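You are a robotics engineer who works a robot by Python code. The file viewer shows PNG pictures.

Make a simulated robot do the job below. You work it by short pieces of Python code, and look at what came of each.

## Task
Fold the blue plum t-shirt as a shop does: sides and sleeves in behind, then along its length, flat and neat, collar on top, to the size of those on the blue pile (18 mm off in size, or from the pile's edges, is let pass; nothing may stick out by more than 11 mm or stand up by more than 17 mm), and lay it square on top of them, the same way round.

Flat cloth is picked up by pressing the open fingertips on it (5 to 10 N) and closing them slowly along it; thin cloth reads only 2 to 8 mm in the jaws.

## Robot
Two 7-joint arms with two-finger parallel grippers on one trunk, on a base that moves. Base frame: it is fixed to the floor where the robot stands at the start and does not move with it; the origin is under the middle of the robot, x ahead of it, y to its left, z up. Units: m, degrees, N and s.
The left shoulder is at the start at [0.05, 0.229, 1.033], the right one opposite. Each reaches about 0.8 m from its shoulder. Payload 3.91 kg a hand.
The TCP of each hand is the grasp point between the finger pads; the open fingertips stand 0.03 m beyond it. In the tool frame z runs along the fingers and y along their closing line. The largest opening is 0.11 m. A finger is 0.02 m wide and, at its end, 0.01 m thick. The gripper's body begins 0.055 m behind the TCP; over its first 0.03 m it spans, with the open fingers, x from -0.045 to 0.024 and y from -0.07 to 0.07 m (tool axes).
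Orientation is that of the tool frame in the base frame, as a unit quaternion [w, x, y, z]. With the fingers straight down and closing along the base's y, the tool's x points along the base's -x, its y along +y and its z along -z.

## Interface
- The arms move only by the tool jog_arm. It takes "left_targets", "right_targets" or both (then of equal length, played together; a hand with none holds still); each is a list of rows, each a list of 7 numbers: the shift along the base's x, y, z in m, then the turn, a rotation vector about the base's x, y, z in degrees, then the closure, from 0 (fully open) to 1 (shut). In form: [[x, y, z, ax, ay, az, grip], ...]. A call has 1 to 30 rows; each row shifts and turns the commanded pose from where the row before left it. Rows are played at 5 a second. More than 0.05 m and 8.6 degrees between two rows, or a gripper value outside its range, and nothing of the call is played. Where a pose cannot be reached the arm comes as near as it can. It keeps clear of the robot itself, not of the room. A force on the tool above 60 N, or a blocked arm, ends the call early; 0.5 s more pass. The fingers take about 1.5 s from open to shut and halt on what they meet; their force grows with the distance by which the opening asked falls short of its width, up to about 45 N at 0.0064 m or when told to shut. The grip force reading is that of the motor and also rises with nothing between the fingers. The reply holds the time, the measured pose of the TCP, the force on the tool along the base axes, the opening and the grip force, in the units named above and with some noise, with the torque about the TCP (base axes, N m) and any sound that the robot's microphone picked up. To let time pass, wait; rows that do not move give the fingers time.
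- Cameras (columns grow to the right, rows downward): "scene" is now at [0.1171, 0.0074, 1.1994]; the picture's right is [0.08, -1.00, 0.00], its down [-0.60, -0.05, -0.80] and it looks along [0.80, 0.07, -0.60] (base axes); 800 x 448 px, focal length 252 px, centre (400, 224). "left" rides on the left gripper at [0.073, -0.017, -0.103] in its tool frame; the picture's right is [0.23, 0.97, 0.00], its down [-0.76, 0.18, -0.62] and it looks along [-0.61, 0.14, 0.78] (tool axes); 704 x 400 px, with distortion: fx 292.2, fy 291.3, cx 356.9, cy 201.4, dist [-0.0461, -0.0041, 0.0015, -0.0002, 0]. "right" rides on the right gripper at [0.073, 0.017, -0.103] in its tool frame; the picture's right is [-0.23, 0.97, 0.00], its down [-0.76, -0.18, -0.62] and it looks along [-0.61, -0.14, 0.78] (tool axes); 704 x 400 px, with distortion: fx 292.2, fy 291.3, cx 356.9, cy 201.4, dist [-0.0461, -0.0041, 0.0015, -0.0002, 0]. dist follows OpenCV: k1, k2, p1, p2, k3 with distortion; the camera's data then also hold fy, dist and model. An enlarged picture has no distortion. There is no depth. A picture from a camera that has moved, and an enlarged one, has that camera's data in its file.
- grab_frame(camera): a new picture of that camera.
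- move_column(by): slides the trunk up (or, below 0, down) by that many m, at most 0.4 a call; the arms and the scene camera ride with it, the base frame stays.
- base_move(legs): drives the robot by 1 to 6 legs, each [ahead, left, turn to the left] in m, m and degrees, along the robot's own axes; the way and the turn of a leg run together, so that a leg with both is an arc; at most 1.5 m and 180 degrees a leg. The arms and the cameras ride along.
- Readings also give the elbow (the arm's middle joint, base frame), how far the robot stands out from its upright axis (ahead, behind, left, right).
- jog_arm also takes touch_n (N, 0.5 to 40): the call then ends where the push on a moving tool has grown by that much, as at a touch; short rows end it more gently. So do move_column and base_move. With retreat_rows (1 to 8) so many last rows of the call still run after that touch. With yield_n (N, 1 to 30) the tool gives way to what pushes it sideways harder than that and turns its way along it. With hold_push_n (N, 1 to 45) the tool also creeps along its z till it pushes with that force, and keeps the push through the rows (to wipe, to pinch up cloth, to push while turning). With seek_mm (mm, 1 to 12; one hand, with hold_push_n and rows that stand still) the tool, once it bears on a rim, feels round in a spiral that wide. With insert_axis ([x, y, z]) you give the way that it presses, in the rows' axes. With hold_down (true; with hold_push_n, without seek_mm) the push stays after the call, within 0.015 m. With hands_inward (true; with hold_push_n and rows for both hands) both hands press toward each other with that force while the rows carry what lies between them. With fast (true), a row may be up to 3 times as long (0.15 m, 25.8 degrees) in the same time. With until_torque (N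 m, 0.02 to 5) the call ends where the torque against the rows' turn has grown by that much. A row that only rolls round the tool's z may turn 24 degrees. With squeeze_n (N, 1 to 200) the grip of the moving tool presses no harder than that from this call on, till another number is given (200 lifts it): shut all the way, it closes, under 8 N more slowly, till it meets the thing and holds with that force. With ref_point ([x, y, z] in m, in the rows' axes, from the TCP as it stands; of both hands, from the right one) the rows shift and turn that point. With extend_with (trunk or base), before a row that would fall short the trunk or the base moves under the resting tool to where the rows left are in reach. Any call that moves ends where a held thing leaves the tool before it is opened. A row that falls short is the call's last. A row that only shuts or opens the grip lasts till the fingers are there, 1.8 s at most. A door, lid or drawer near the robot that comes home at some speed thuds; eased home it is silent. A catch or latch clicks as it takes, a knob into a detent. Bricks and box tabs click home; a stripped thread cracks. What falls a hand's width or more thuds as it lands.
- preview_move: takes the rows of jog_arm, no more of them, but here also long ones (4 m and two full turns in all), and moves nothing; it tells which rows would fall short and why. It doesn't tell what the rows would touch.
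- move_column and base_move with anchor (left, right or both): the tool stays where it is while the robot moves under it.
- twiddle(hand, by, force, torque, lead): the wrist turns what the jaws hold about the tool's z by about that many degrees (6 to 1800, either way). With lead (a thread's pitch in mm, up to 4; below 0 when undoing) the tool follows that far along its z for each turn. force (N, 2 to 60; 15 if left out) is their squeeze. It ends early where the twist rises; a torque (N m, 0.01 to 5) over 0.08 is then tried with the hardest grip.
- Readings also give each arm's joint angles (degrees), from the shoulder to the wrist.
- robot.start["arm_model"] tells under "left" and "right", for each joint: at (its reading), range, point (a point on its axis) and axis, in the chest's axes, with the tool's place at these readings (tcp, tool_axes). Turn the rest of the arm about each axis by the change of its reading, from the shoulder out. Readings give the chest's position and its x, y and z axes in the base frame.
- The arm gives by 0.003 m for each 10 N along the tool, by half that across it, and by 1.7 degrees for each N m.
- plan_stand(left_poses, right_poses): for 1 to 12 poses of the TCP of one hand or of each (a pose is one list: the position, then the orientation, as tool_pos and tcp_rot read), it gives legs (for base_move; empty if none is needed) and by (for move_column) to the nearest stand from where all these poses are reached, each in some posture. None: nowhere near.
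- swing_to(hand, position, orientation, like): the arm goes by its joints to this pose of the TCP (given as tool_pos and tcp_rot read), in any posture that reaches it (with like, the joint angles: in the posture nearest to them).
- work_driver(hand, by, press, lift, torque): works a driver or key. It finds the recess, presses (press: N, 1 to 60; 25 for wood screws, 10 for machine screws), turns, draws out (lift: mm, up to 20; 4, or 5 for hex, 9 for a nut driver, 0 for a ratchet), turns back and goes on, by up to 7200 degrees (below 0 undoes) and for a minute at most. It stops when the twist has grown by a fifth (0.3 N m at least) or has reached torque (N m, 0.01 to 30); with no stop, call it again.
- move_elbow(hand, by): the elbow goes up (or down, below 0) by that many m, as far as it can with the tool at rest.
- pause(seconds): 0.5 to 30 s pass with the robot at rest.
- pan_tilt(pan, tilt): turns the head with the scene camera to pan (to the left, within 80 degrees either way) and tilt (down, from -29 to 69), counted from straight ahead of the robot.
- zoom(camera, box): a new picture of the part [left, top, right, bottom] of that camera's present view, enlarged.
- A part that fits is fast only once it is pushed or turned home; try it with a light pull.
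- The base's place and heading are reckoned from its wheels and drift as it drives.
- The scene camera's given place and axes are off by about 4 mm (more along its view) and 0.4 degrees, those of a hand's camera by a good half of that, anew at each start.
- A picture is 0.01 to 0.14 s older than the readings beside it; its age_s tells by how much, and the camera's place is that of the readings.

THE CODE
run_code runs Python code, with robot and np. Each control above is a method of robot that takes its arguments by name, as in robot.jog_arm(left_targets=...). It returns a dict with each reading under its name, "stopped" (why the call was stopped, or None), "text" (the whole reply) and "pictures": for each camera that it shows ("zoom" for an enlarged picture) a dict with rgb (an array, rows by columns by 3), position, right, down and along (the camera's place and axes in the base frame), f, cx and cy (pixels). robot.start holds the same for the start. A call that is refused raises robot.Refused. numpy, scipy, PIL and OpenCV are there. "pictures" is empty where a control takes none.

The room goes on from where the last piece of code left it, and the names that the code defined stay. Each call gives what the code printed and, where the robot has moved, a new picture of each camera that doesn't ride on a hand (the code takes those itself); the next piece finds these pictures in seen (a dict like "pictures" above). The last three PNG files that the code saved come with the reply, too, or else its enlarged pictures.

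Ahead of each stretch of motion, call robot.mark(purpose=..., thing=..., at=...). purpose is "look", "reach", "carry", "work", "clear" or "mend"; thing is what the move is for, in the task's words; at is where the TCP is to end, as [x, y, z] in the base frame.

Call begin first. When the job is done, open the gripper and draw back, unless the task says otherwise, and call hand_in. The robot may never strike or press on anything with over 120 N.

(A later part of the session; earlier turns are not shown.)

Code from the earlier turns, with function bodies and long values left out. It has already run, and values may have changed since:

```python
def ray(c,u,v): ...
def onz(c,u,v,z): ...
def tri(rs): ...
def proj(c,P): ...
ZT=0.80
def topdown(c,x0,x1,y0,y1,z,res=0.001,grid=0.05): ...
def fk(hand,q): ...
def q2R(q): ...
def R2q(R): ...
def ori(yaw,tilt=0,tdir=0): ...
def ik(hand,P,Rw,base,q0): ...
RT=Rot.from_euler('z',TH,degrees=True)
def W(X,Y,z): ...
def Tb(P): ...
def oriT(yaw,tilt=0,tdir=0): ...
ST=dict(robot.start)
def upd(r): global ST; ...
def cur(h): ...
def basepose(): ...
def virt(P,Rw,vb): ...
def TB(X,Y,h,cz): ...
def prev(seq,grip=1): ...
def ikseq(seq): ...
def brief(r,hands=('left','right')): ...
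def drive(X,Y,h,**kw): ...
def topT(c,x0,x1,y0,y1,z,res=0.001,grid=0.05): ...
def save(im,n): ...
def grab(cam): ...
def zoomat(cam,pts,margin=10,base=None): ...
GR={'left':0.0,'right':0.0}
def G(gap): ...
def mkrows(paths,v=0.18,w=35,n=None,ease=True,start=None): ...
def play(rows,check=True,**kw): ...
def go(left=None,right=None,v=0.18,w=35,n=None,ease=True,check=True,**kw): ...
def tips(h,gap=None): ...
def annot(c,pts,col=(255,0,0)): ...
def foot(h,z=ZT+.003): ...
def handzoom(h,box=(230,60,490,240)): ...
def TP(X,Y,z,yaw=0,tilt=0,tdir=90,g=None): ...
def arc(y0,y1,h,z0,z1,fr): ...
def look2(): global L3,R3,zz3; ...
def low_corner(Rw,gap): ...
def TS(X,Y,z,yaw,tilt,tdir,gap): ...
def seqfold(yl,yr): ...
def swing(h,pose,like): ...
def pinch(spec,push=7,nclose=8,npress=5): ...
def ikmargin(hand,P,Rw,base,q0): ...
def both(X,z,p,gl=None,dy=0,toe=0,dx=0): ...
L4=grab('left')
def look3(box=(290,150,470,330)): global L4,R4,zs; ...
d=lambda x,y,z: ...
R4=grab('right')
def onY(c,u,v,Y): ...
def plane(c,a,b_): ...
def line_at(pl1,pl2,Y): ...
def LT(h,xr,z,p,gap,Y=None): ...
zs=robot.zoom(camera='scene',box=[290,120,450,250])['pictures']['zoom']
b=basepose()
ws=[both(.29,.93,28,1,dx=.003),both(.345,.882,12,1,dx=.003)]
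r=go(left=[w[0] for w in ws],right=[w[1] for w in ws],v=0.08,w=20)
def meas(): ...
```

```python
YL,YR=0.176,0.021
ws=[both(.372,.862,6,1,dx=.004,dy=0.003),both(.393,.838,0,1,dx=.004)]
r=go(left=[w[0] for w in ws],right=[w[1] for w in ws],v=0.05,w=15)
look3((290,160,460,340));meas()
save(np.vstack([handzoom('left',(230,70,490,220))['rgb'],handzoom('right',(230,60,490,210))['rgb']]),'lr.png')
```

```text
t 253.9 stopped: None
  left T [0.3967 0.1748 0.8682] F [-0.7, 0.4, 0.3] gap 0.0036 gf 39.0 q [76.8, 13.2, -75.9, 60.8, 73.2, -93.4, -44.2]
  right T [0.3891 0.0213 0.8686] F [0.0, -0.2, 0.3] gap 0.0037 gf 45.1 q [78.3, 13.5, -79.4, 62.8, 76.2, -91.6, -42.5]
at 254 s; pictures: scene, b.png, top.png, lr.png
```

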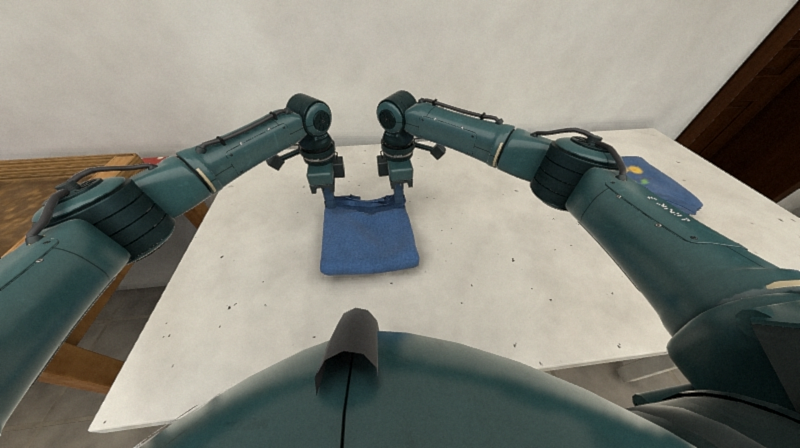

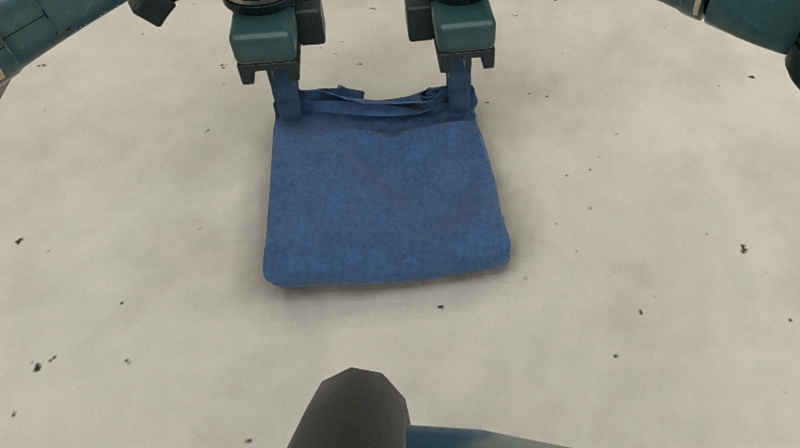

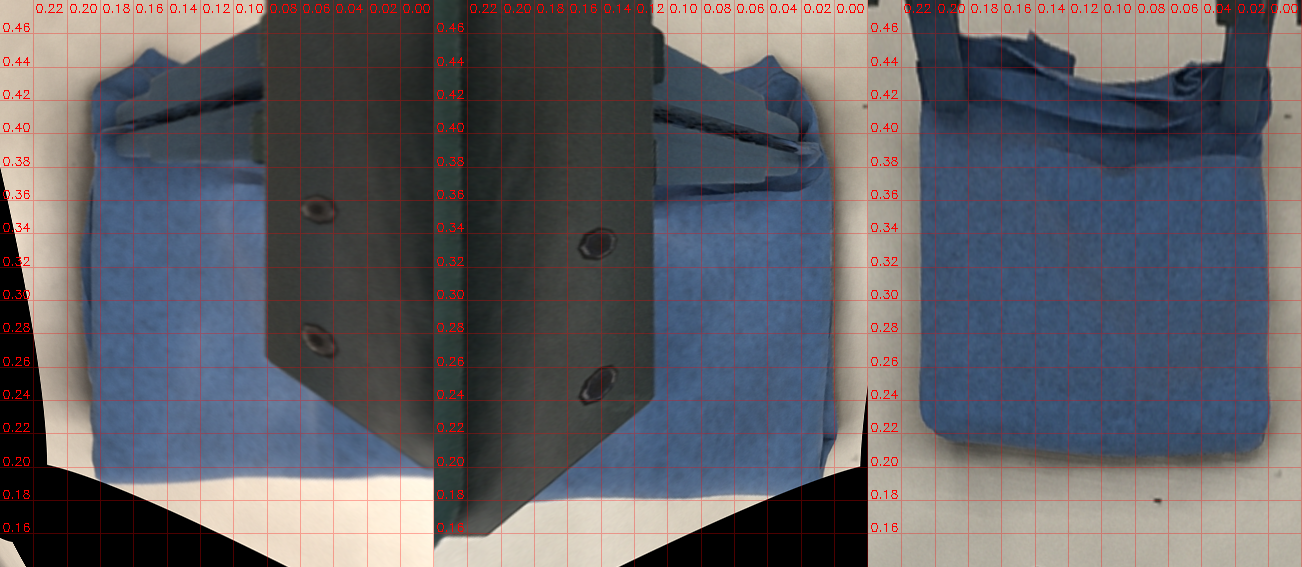

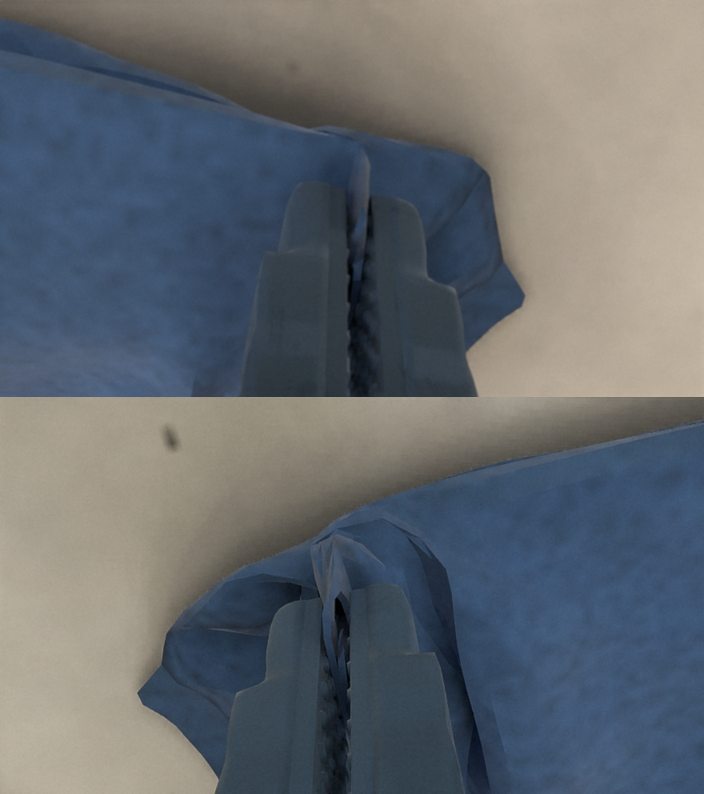

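```python
lw=[TP(.400,YL,.837,-90,0,0,G(0.010)),TP(.422,YL,.834,-90,1,0,G(0.026)),TP(.440,YL,.832,-90,3,0,G(0.028)),TP(.425,YL-.01,.885,-90,2,0,G(0.05))]
rw=[TP(.396,YR,.837,90,0,0,G(0.010)),TP(.418,YR,.833,90,1,0,G(0.026)),TP(.436,YR,.830,90,3,0,G(0.028)),TP(.418,YR+.005,.885,90,2,0,G(0.05))]
r=go(left=lw,right=rw,v=0.04,w=15)
look3((300,170,440,290));meas()
save(np.vstack([handzoom('left',(200,50,500,220))['rgb'],handzoom('right',(200,40,500,210))['rgb']]),'lr.png')
```

```text
t 257.9 stopped: None
  left T [0.4245 0.1669 0.9152] F [-0.2, 0.5, 0.0] gap 0.0495 gf 0.1 q [82.7, 8.7, -75.3, 51.9, 74.7, -94.6, -48.1]
  right T [0.4167 0.0257 0.9145] F [0.1, -0.3, 0.1] gap 0.0492 gf 0.1 q [83.9, 9.3, -78.8, 54.1, 77.6, -93.5, -46.5]
at 258 s; pictures: scene, b.png, top.png, lr.png
```

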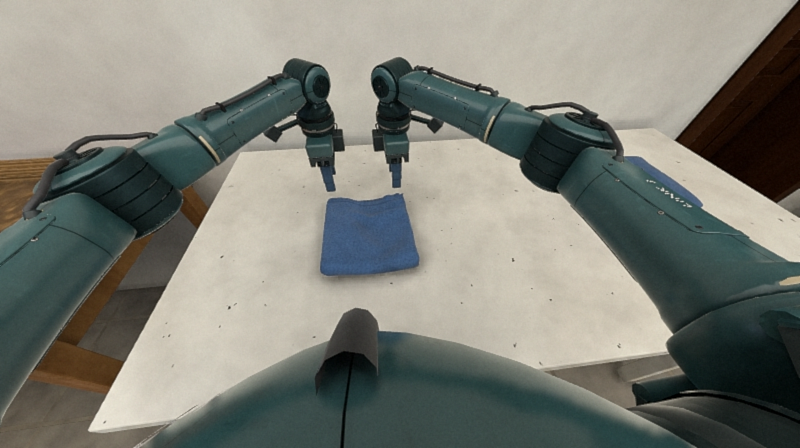

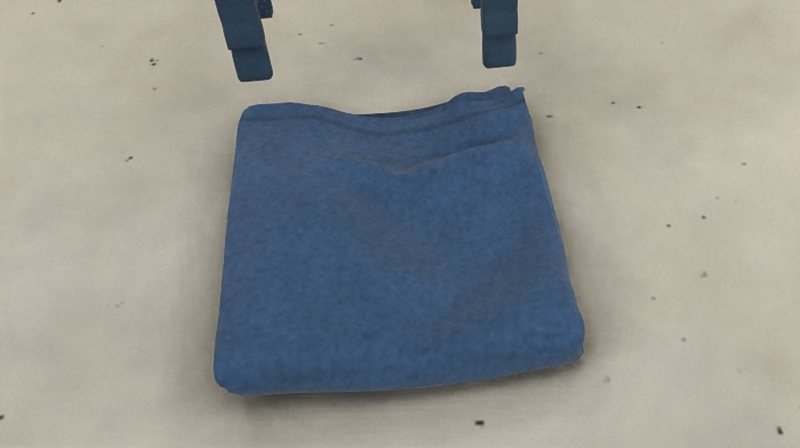

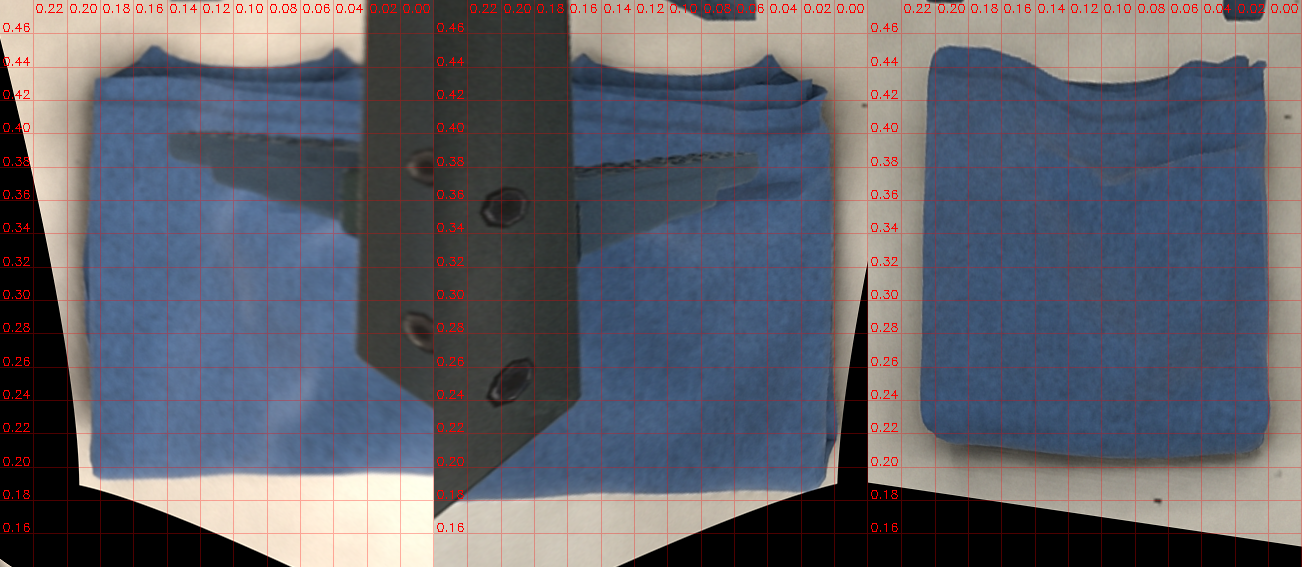

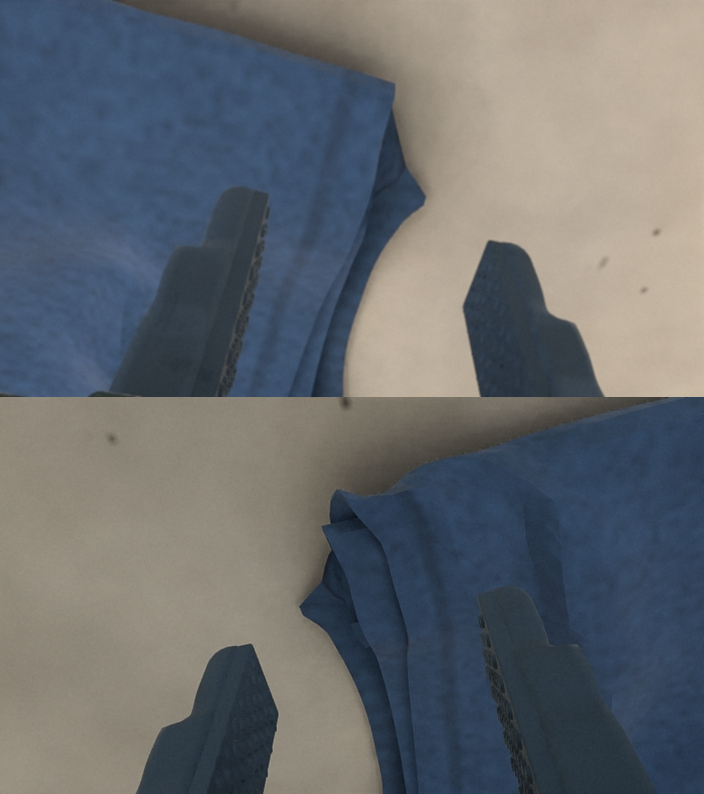

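```python
zl=handzoom('left',(200,50,500,220));zr=handzoom('right',(200,40,500,210))
print('hemL',Tb(tri([ray(zs,243,110),ray(zl,394,84)])[0]),'hemR',Tb(tri([ray(zs,524,89),ray(zr,337,93)])[0]))
print('neckL',Tb(onz(zl,426,199,.805)),'neckR',Tb(onz(zr,300,210,.805)))
b=basepose();v1=TB(-0.15,0.095,0,b[3])
def PI(h,Xin,zin,th,gap,Y):
    """pose from the near (inner) finger's gripping tip edge; th>0 puts the far finger lower"""
    a=np.radians(th);c=np.array([Xin,Y,zin])+gap/2*np.array([np.cos(a),0,-np.sin(a)])
    return TP(c[0],c[1],c[2],-90 if h=='left' else 90,-th,0,G(gap))
sq=[(v1,PI('left',.39,z,th,gp,.163),PI('right',.384,z,th,gp,.026)) for z,th,gp in ((.85,8,.048),(.8135,9.3,.048),(.8135,14,.03),(.8135,19,.02),(.8135,20,.005))]
ikseq(sq);print(prev(sq)['text'])
```

```text
hemL [0.4279 0.1931 0.8321] hemR [0.4235 0.0022 0.826 ]
neckL [0.4544 0.1469 0.805 ] neckR [0.4478 0.0395 0.805 ]
 [ 79   7 -75  50  78 -99 -49] e0/0 | [ 80   9 -79  53  82 -97 -47] e0/0 |
 [ 76   5 -77  45  77 -96 -51] e0/0 | [ 77   7 -80  48  81 -95 -50] e0/0 |
 [ 76   3 -76  40  79 -99 -54] e0/0 | [ 77   5 -79  43  83 -98 -52] e0/0 |
 [  77   -2  -76   29   81 -102  -60] e0/0 | [  77    1  -79   34   84 -101  -57] e0/0 |
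 [  77    0  -76   32   81 -103  -58] e0/0 | [  77    2  -79   37   85 -102  -55] e0/0 |
every row is in reach
at 258 s; pictures: scene, 406_zoom.png, 407_zoom.png
```

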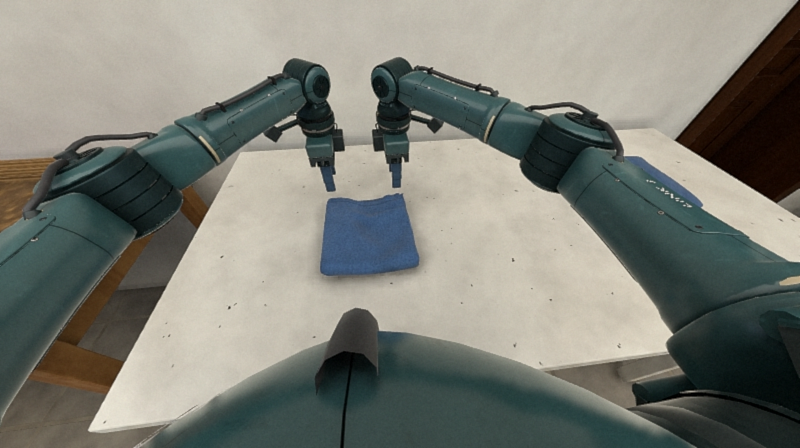

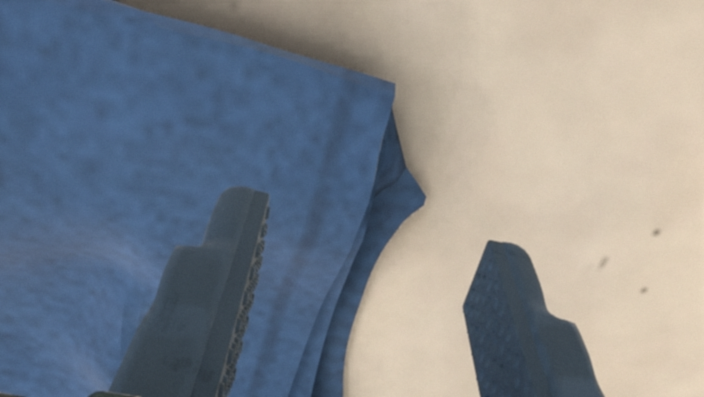

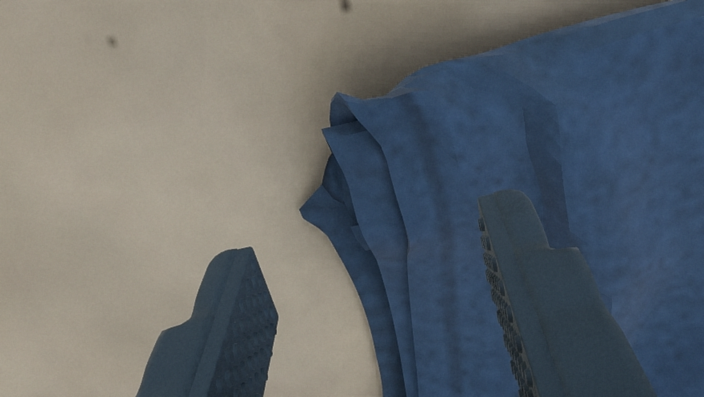

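```python
robot.mark(purpose='reach',thing='folded blue plum t-shirt: its open end',at=[float(v) for v in W(.405,.033,.84)])
r=drive(-0.150,0.095,0);brief(r)
PY={'left':.155,'right':.032};PX={'left':.385,'right':.379}
r=go(left=[PI('left',PX['left'],.848,9.3,.048,PY['left'])],right=[PI('right',PX['right'],.848,9.3,.048,PY['right'])],v=0.06,w=15)
if r:
  L4=grab('left');R4=grab('right')
  zl=handzoom('left',(250,60,490,220));zr=handzoom('right',(230,60,470,220))
  def outer(h): 
    t=max(tips(h),key=lambda p:p[0]);return [t,np.r_[t[:2],.805]]
  save(np.vstack([annot(zl,outer('left')),annot(zr,outer('right'))]),'lr.png')
```

```text
base T [-0.1482  0.0929] 0.20999999999999996 chest z 1.1128 stopped None
t 259.0 stopped: None
  left T [0.4492 0.169  0.9143] F [-0.4, 0.6, 0.2] gap 0.0495 gf 0.0 q [82.6, 8.8, -75.4, 52.0, 74.6, -94.6, -48.0]
  right T [0.4429 0.0282 0.9139] F [0.0, 0.0, 0.3] gap 0.0492 gf 0.0 q [83.9, 9.3, -78.8, 54.1, 77.6, -93.5, -46.6]
t 260.7 stopped: None
  left T [0.4132 0.1552 0.8739] F [-0.1, 0.5, 0.4] gap 0.0495 gf 0.1 q [78.4, 5.6, -75.1, 48.1, 78.2, -99.5, -49.1]
  right T [0.4071 0.032  0.8738] F [0.1, 0.2, 0.3] gap 0.0492 gf 0.1 q [79.2, 8.0, -78.1, 51.9, 81.6, -98.2, -46.6]
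at 261 s; pictures: scene, lr.png
```

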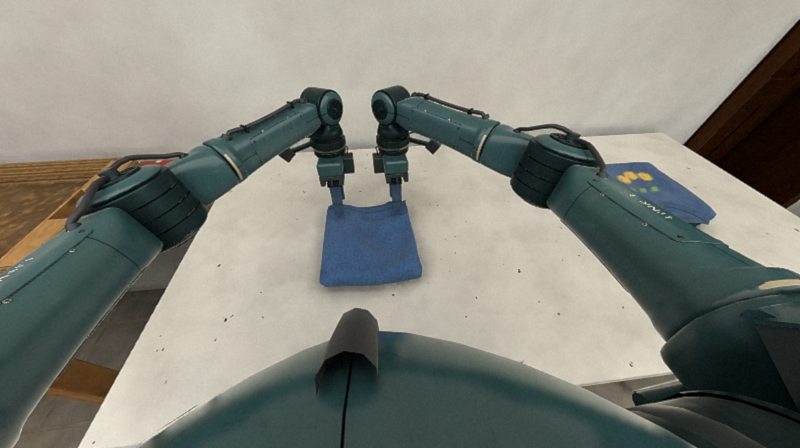

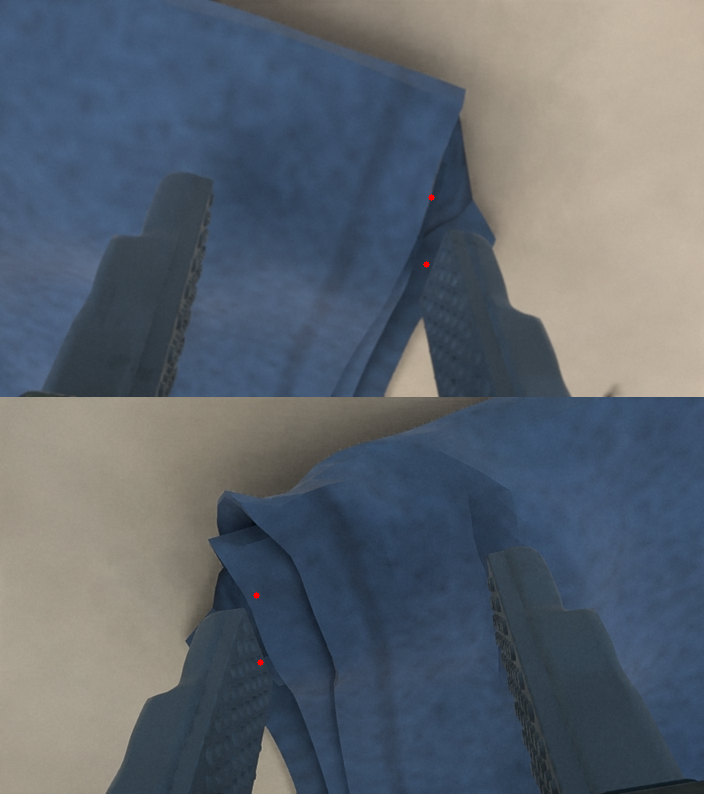

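```python
print(Tb(onz(zr,187,243,.805)),Tb(onz(zr,255,235,.822)),Tb(onz(zl,495,243,.805)),Tb(onz(zl,420,235,.828)))
T0={h:np.array(ST[h+'_torque']) for h in('left','right')};F0={h:np.array(ST[h+'_force']) for h in('left','right')}
PX={'left':.385,'right':.384}
r=go(left=[PI('left',PX['left'],.835,9.3,.048,PY['left']),PI('left',PX['left'],.808,9.3,.048,PY['left'])],right=[PI('right',PX['right'],.835,9.3,.048,PY['right']),PI('right',PX['right'],.808,9.3,.048,PY['right'])],v=0.025,ease=False,touch_n=4)
gg=GR['left']
r=play({'left_targets':[[0,0,0,0,0,0,gg]]*5,'right_targets':[[0,0,0,0,0,0,gg]]*5},check=False,hold_push_n=8)
def loads():
  for h in('left','right'):
    print(h,'dF',RT.inv().apply(np.array(ST[h+'_force'])-F0[h]),'dT',RT.inv().apply(np.array(ST[h+'_torque'])-T0[h]),'tips',[Tb(t) for t in tips(h)])
loads()
save(np.vstack([handzoom('left',(250,60,490,220))['rgb'],handzoom('right',(230,60,470,220))['rgb']]),'lr.png')
```

```text
[0.4478 0.0388 0.805 ] [0.4278 0.0338 0.822 ] [0.4527 0.1479 0.805 ] [0.4307 0.1554 0.828 ]
t 263.1 stopped: stopped in row 9 (right hand): the force on the tool changed by as much as was asked; the commanded pose now lies on the row's line, as far along as the tool got
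  left T [0.4133 0.1546 0.8399] F [-0.4, 0.2, 1.1] gap 0.0456 gf 0.7 q [75.3, 4.8, -75.4, 45.7, 76.6, -96.2, -50.4]
  right T [0.4127 0.0318 0.8418] F [0.5, -0.2, 2.1] gap 0.0483 gf 0.0 q [76.6, 6.0, -78.7, 47.1, 79.7, -95.1, -50.0]
t 264.4 stopped: None
  left T [0.413  0.1547 0.8383] F [-1.1, 0.8, 8.8] gap 0.0483 gf 0.0 q [75.0, 4.9, -75.3, 45.9, 76.2, -95.7, -50.3]
  right T [0.4121 0.0318 0.8407] F [2.1, 0.3, 8.9] gap 0.0483 gf 0.1 q [76.4, 6.3, -78.6, 47.6, 79.4, -94.7, -49.8]
left dF [-0.9741  0.3757  8.4   ] dT [-0.0215 -0.1488  0.01  ] tips [array([0.3844, 0.1544, 0.8125]), array([0.4321, 0.1546, 0.8049])]
right dF [ 2.0018 -0.0534  8.6   ] dT [ 0.0859 -0.1871  0.    ] tips [array([0.4313, 0.0321, 0.8073]), array([0.3836, 0.0318, 0.8148])]
at 264 s; pictures: scene, lr.png
```

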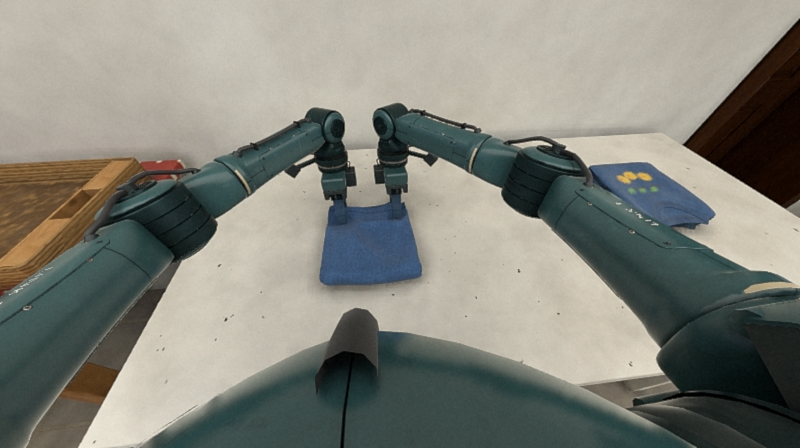

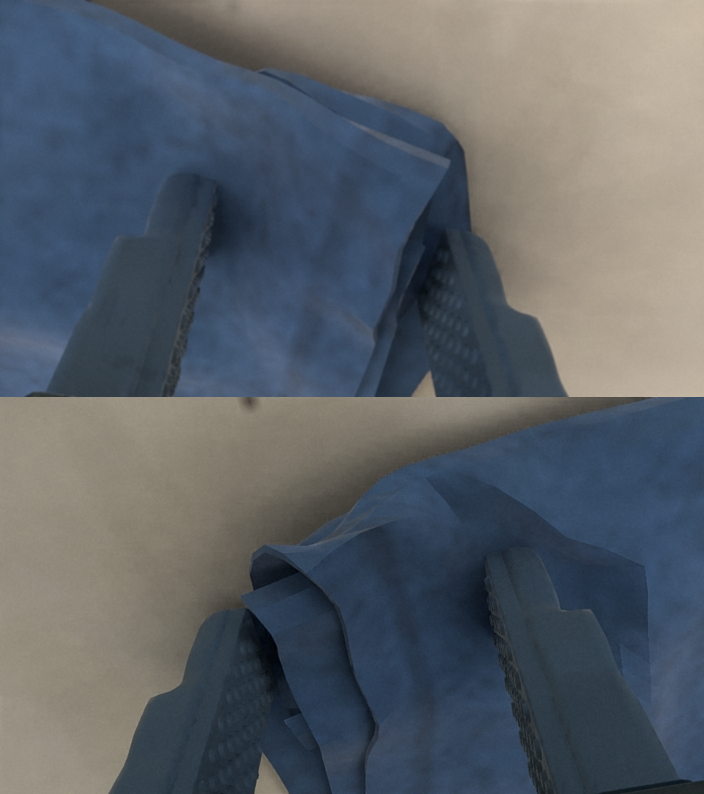

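```python
robot.mark(purpose='work',thing='folded blue plum t-shirt: pinch its open end',at=[float(v) for v in W(.39,.033,.84)])
def rows_from(poses,start):
    out=[];p0,R0_=start
    for p,Rw,g_ in poses:
        out.append([float(x) for x in np.r_[p-p0,np.degrees((Rw*R0_.inv()).as_rotvec()),g_]]);p0,R0_=p,Rw
    return out
rows={}
for h,dz,th0 in (('left',0.0068,7.0),('right',0.0078,8.0)):
    tin=min([Tb(t) for t in tips(h)],key=lambda p:p[0]);zin=tin[2]-0.056*(np.sin(np.radians(9.3))-np.sin(np.radians(th0)))
    poses=[PI(h,tin[0],zin,th0,.0483,tin[1])[:2]+(GR[h],)]*3
    gaps=np.linspace(.0483,0,11)[1:];prevg=.0483
    for k,gp in enumerate(gaps):
        ge=max(0.005,(gp+prevg)/2);prevg=gp   # geometry trails the grip by half a row
        th=min(15,np.degrees(np.arcsin(dz/(ge+.008))))
        poses.append(PI(h,tin[0]+0.0003*(k+1),zin,th,ge,tin[1])[:2]+(G(gp),))
    poses+=[poses[-1]]*2
    rows[h+'_targets']=rows_from(poses,cur(h))
print(robot.preview_move(**rows)['text'])
r=play(rows,check=False,hold_push_n=9);loads()
save(np.vstack([handzoom('left',(250,70,470,210))['rgb'],handzoom('right',(240,60,460,200))['rgb']]),'lr.png')
save(robot.zoom(camera='scene',box=[305,180,440,295])['pictures']['zoom']['rgb'],'b.png')
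```

```text
every row is in reach
t 267.6 stopped: None
  left T [0.398  0.1533 0.8402] F [2.2, -1.1, 9.7] gap 0.0076 gf 27.7 q [74.9, 3.4, -74.5, 43.4, 78.4, -100.4, -51.6]
  right T [0.3972 0.0314 0.8425] F [2.0, -0.2, 9.3] gap 0.0078 gf 27.3 q [76.2, 4.7, -77.7, 44.5, 81.7, -99.8, -50.6]
left dF [ 2.1708 -1.7714  9.3   ] dT [-0.0499  0.0038 -0.01  ] tips [array([0.3867, 0.1533, 0.8122]), array([0.394 , 0.1532, 0.8102])]
right dF [ 1.8638 -0.5443  9.    ] dT [0.0452 0.0667 0.    ] tips [array([0.3931, 0.0312, 0.8125]), array([0.3856, 0.0312, 0.8146])]
at 268 s; pictures: scene, lr.png, b.png
```

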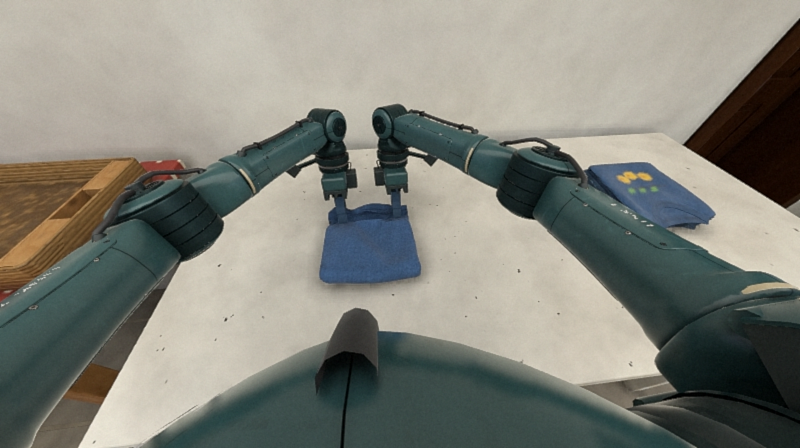

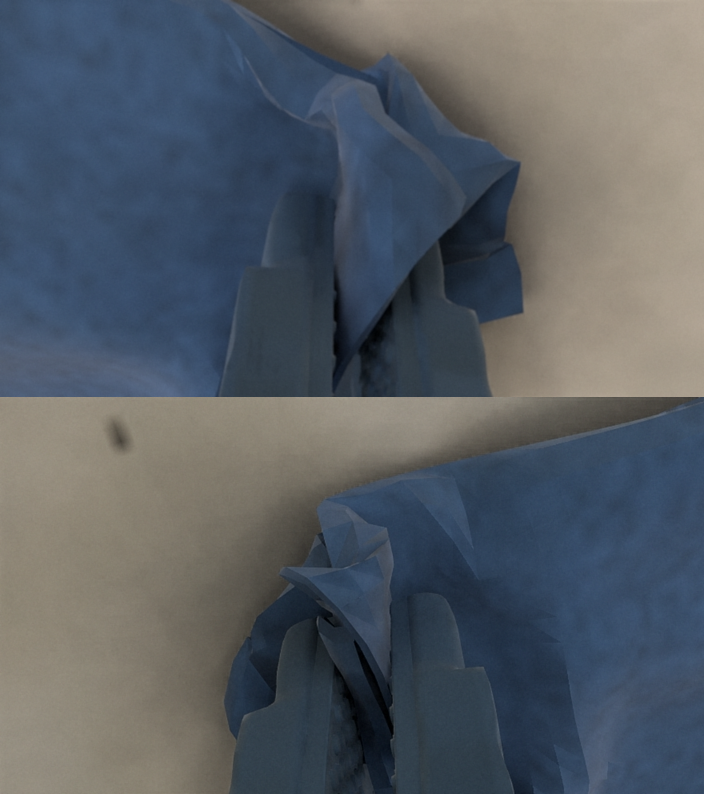

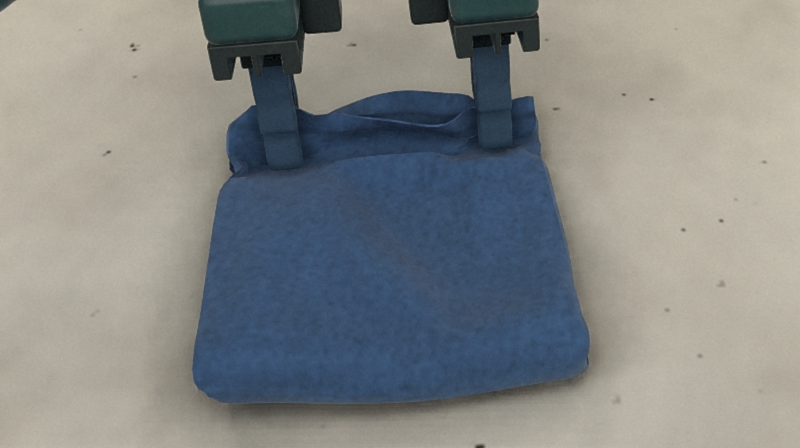

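```python
print(YL,YR)
print(tips('left'),tips('right'))
```

```text
0.176 0.021
[array([0.8115, 0.1824, 0.8122]), array([0.8188, 0.183 , 0.8102])] [array([0.8273, 0.0612, 0.8125]), array([0.8198, 0.0606, 0.8146])]
at 268 s; pictures: none, as the robot has not moved
```

```python
print([Tb(p) for p in tips('left')],[Tb(p) for p in tips('right')])
look3()
sc=grab('scene');save(sc['rgb'],'s.png')
print(GR)
```

```text
[array([0.3867, 0.1533, 0.8122]), array([0.394 , 0.1532, 0.8102])] [array([0.3931, 0.0312, 0.8125]), array([0.3856, 0.0312, 0.8146])]
{'left': 1.0, 'right': 1.0}
at 268 s; pictures: lr.png, b.png, s.png
```

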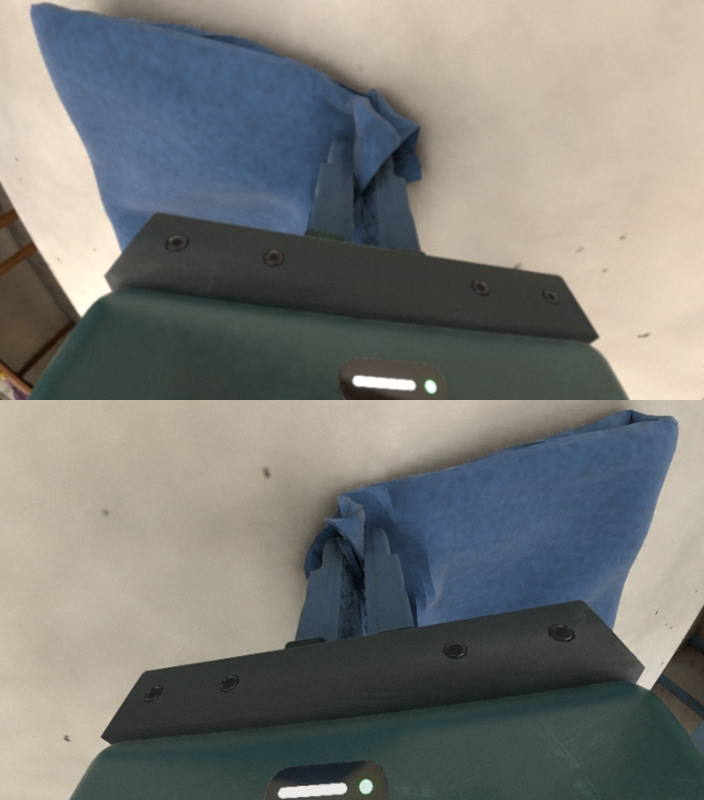

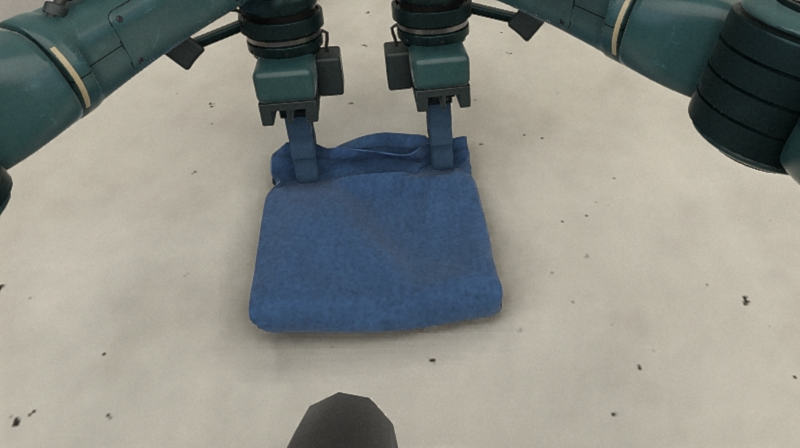

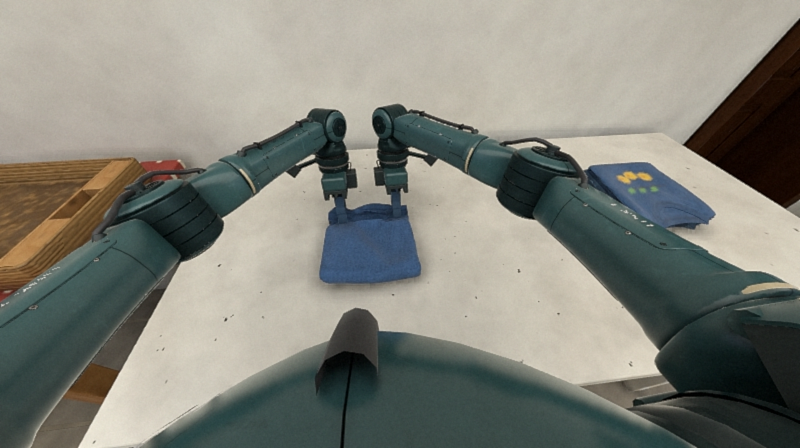

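```python
YL,YR=0.153,0.031
robot.mark(purpose='carry',thing='folded blue plum t-shirt',at=[float(x) for x in W(0.31,-0.61,0.89)])
a=both(0.386,0.84,-14);b=both(0.368,0.89,-8)
r=go(left=[a[0],b[0]],right=[a[1],b[1]],v=0.08)
look3((290,130,470,310))
```

```text
t 269.6 stopped: None
  left T [0.3718 0.1546 0.9146] F [-0.3, 0.1, -0.2] gap 0.007 gf 24.1 q [79.3, 12.9, -73.3, 67.3, 81.6, -104.3, -36.9]
  right T [0.3719 0.0313 0.9151] F [0.1, 0.3, -0.3] gap 0.0073 gf 24.8 q [79.3, 14.2, -73.5, 68.6, 82.1, -103.7, -36.6]
at 270 s; pictures: scene, lr.png, b.png
```

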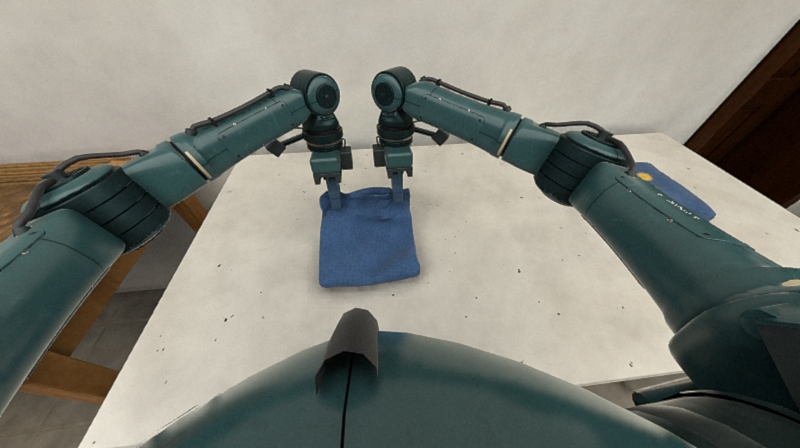

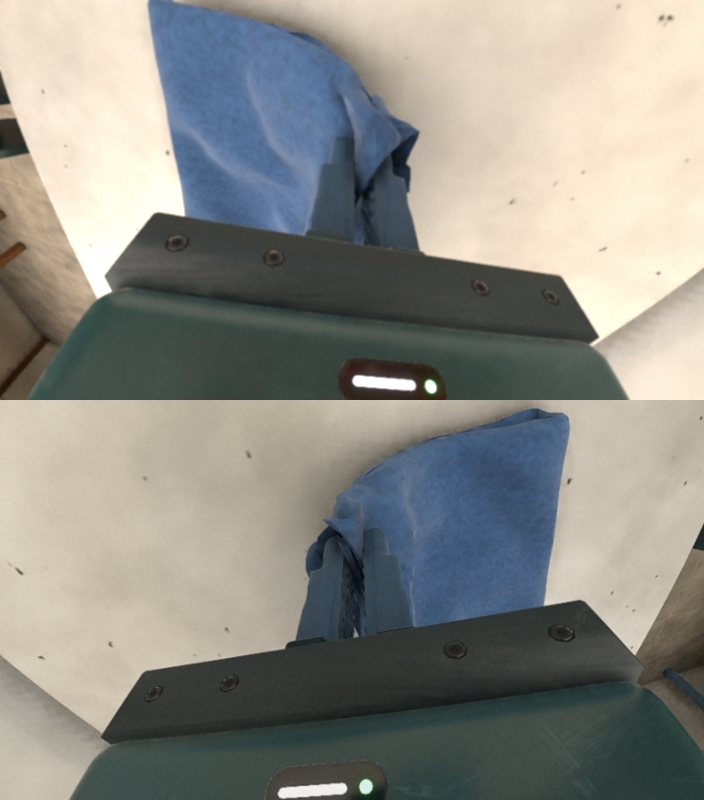

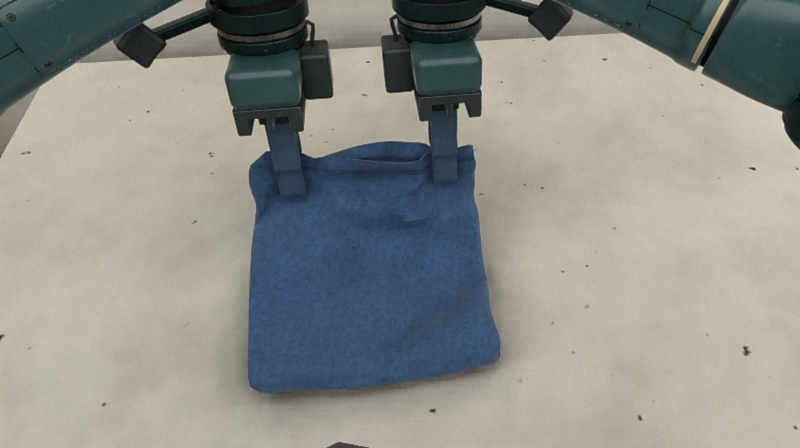

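```python
b0=basepose()
seq=[(b0,)+tuple(both(X,z,p)) for X,z,p in[(0.34,0.96,2),(0.31,1.02,12),(0.30,1.10,20)]]
ikseq(seq)
print(prev(seq)['text'])
for bx,cz in[(-0.22,1.113),(-0.20,1.16),(-0.24,1.16)]:
    vb=TB(bx,0.093,0,cz)
    s2=seq+[(vb,)+tuple(both(X,z,p)) for X,z,p in[(0.30+bx+0.148,1.11,20),(0.40,1.11,30),(0.49,1.09,35),(0.48,1.04,40),(0.42,0.97,50),(0.35,0.90,60),(0.315,0.868,65),(0.315,0.868,75)]]
    print(bx,cz);ikseq(s2);print(prev(s2)['text'][:600])
```

```text
[  84   19  -69   88   81 -107  -24] e0/0 | [  84   20  -70   88   82 -107  -24] e0/0 |
 [  89   22  -66  101   81 -111  -15] e0/0 | [  89   23  -67  102   82 -110  -15] e0/0 |
 [ 101   22  -66  102   86 -112  -12] e0/0 | [ 101   23  -66  103   86 -112  -12] e0/0 |
every row is in reach
-0.22 1.113
 [  84   19  -69   88   81 -107  -24] e0/0 | [  84   20  -70   88   82 -107  -24] e0/0 |
 [  89   22  -66  101   81 -111  -15] e0/0 | [  89   23  -67  102   82 -110  -15] e0/0 |
 [ 101   22  -66  102   86 -112  -12] e0/0 | [ 101   23  -66  103   86 -112  -12] e0/0 |
 [ 103   22  -66  101   87 -112  -13] e0/0 | [ 102   22  -66  102   87 -112  -13] e0/0 |
 [103  14 -75  69  71 -94 -38] e0/0 | [103  14 -75  69  71 -94 -38] e0/0 |
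 [102   4 -78  43  67 -80 -51] e0/0 | [102   4 -78  44  67 -80 -51] e0/0 |
 [ 96  12 -81  62  59 -76 -39] e0/0 | [ 96  12 -81  62  59 -76 -39] e0/0 |
 [ 86  23 -85  92  39 -76 -17] e0/0 | [ 86  23 -85  92  39 -76 -17] e0/0 |
 [ 76  27 -93 110  14 -82   1] e0/0 | [ 75  28 -93 110  14 -82   1] e0/0 |
 [ 70  28 -99 114   1 -86   8] e0/0 | [ 70  28 -99 114   1 -86   7] e0/0 |
 [  68   27 -103  113  -13  -88   13] e0/0 | [  68   27 -103  113  -13  -88   13] e0/0 |
every row is in reach
-0.2 1.16
 [  84   19  -69   88   81 -107  -24] e0/0 | [  84   20  -70   88   82 -107  -24] e0/0 |
 [  89   22  -66  101   81 -111  -15] e0/0 | [  89   23  -67  102   82 -110  -15] e0/0 |
 [ 101   22  -66  102   86 -112  -12] e0/0 | [ 101   23  -66  103   86 -112  -12] e0/0 |
 [  97   24  -68  107   83 -109  -10] e0/0 | [  97   24  -68  107   83 -109  -11] e0/0 |
 [ 98  18 -75  80  68 -94 -31] e0/0 | [ 98  18 -75  81  68 -93 -31] e0/0 |
 [ 96  10 -78  58  63 -80 -42] e0/0 | [ 96  11 -78  59  63 -80 -43] e0/0 |
 [ 90  16 -81  71  54 -76 -33] e0/0 | [ 90  16 -81  71  54 -76 -33] e0/0 |
 [ 80  24 -87  96  33 -76 -12] e0/0 | [ 80  25 -87  96  33 -76 -13] e0/0 |
 [ 69  27 -95 110   7 -82   4] e0/0 | [ 69  28 -95 110   7 -82   4] e0/0 |
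 [  63   27 -101  112   -7  -86   10] e0/0 | [  63   27 -101  113   -7  -86   10] e0/0 |
 [  61   26 -106  110  -20  -88   16] e0/0 | [  61   26 -106  110  -20  -88   16] e0/0 |
every row is in reach
-0.24 1.16
 [  84   19  -69   88   81 -107  -24] e0/0 | [  84   20  -70   88   82 -107  -24] e0/0 |
 [  89   22  -66  101   81 -111  -15] e0/0 | [  89   23  -67  102   82 -110  -15] e0/0 |
 [ 101   22  -66  102   86 -112  -12] e0/0 | [ 101   23  -66  103   86 -112  -12] e0/0 |
 [  97   24  -68  107   83 -109  -10] e0/0 | [  97   24  -68  107   83 -109  -11] e0/0 |
 [ 98  14 -76  68  68 -89 -38] e0/0 | [ 98  14 -76  68  68 -89 -38] e0/0 |
 [ 97   2 -78  38  64 -75 -53] e0/0 | [ 97   2 -78  39  65 -75 -53] e0/0 |
 [ 91  10 -82  56  57 -70 -40] e0/0 | [ 91  10 -82  56  57 -70 -40] e0/0 |
 [ 81  21 -86  86  34 -71 -17] e0/0 | [ 81  21 -86  86  35 -70 -17] e0/0 |
 [ 69  26 -93 102   8 -76   1] e0/0 | [ 69  26 -93 102   8 -76   1] e0/0 |
 [ 64  26 -98 105  -5 -79   8] e0/0 | [ 64  27 -98 106  -5 -79   8] e0/0 |
 [  61   25 -102  103  -19  -81   14] e0/0 | [  61   26 -102  103  -19  -81   14] e0/0 |
every row is in reach
at 270 s; pictures: scene
```

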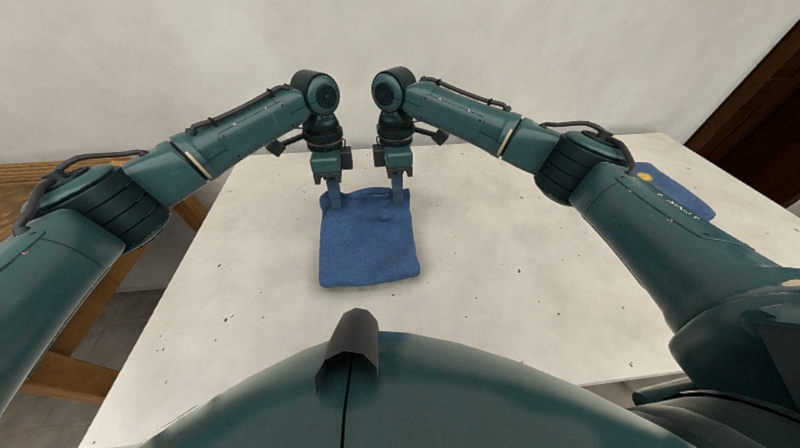

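```python
ps=[both(X,z,p) for X,z,p in[(0.342,0.95,2),(0.315,1.015,12),(0.31,1.10,20)]]
r=go(left=[p[0] for p in ps],right=[p[1] for p in ps],v=0.09,w=20)
look3((260,40,500,280))
```

```text
t 273.1 stopped: None
  left T [0.299  0.1522 1.1276] F [-0.5, 0.1, 0.0] gap 0.0069 gf 23.4 q [111.8, 24.4, -80.1, 100.2, 93.2, -100.0, -13.6]
  right T [0.2991 0.0311 1.1281] F [0.1, 0.1, -0.3] gap 0.007 gf 23.5 q [110.2, 25.3, -78.1, 100.9, 92.1, -101.9, -14.0]
at 274 s; pictures: scene, lr.png, b.png
```

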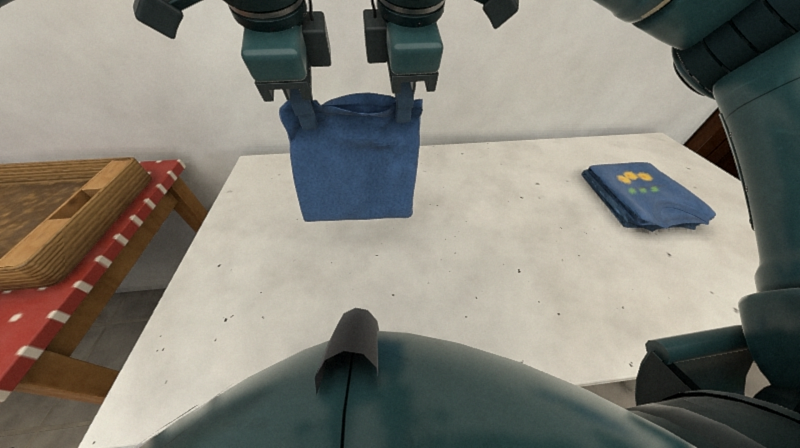

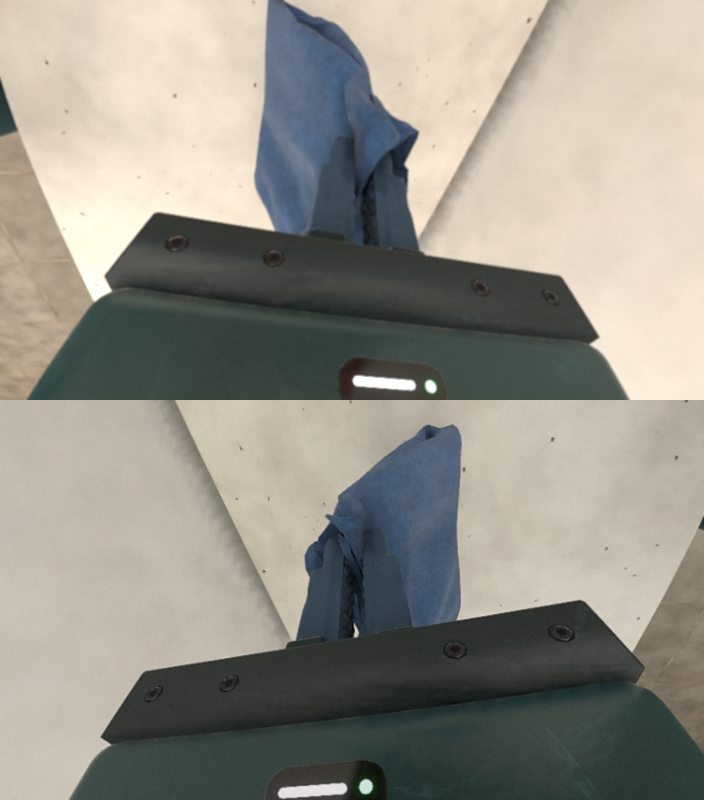

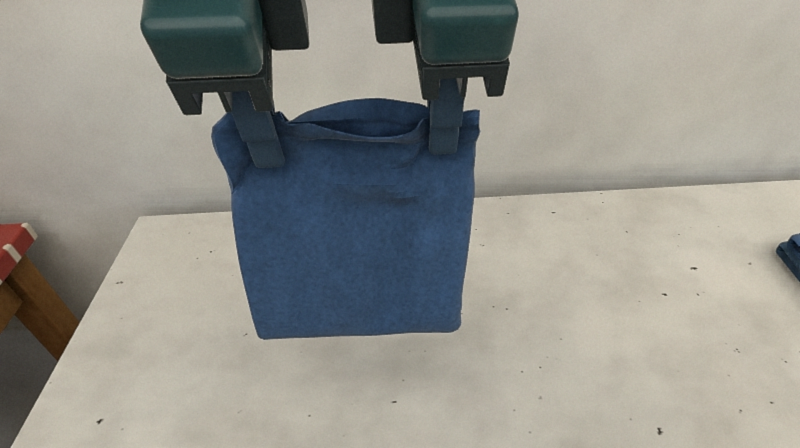

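```python
print({k:v for k,v in ST.items() if 'elbow' in k or 'stand' in k or 'robot' in k})
save(robot.start['pictures']['scene']['rgb'],'s0.png')
for nm,uvs,uvh,c in[('BL',(258,338),(270,0),L4),('BR',(461,329),(458,27),R4)]:
    p,e=tri([ray(zs,*uvs),ray(c,*uvh)]);print(nm,Tb(p),e)
def onX(c,u,v,X):
    o,d_=ray(c,u,v);o=Tb(o);d_=RT.inv().apply(d_);return o+d_*(X-o[0])/d_[0]
for uv in[(258,338),(461,329),(233,200),(474,200),(267,166),(443,153),(213,135),(479,112)]: print(uv,onX(zs,*uv,0.305))
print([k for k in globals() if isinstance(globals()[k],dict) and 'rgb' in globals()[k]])
```

```text
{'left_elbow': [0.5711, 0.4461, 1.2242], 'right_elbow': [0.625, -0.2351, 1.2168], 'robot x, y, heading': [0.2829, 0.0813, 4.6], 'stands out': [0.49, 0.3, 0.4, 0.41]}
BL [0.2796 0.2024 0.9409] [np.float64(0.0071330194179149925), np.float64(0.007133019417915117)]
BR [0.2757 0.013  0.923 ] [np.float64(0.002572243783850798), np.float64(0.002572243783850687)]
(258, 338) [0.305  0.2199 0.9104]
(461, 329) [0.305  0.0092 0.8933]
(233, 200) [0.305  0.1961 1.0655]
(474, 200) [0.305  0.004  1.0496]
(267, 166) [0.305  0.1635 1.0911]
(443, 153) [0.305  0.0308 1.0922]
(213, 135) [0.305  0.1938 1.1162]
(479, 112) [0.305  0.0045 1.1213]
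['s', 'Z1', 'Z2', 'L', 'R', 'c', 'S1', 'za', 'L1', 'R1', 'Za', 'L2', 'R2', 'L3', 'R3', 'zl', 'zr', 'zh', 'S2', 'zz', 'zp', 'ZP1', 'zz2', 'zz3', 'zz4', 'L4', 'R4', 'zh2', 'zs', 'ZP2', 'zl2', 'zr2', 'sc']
at 274 s; pictures: s0.png
```

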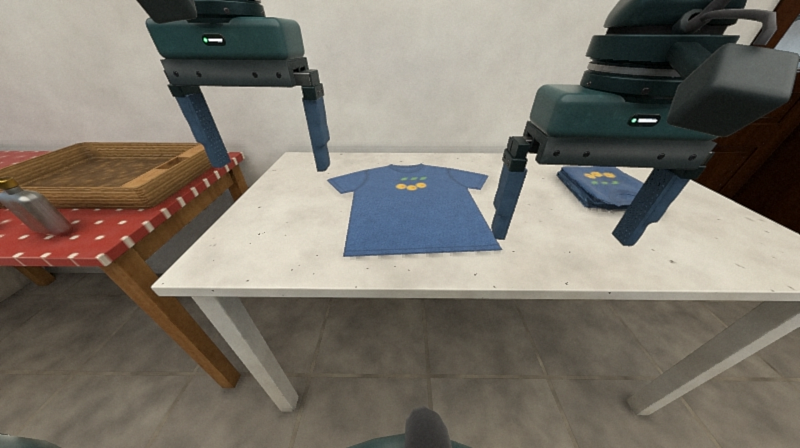

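```python
r=drive(-0.21,-0.585,0)
brief(r)
look3((260,60,520,320))
sc=grab('scene')
```

```text
base T [-0.2085 -0.5732] -0.6899999999999995 chest z 1.1131 stopped None
t 279.7 stopped: None
  left T [ 0.2437 -0.5228  1.128 ] F [-0.6, 0.3, 0.1] gap 0.0069 gf 23.9 q [111.8, 24.4, -80.0, 100.1, 93.1, -100.1, -13.7]
  right T [ 0.2421 -0.6444  1.1274] F [-0.2, -0.1, -0.4] gap 0.007 gf 23.2 q [110.1, 25.3, -78.1, 100.9, 92.0, -101.8, -14.0]
at 280 s; pictures: scene, lr.png, b.png
```

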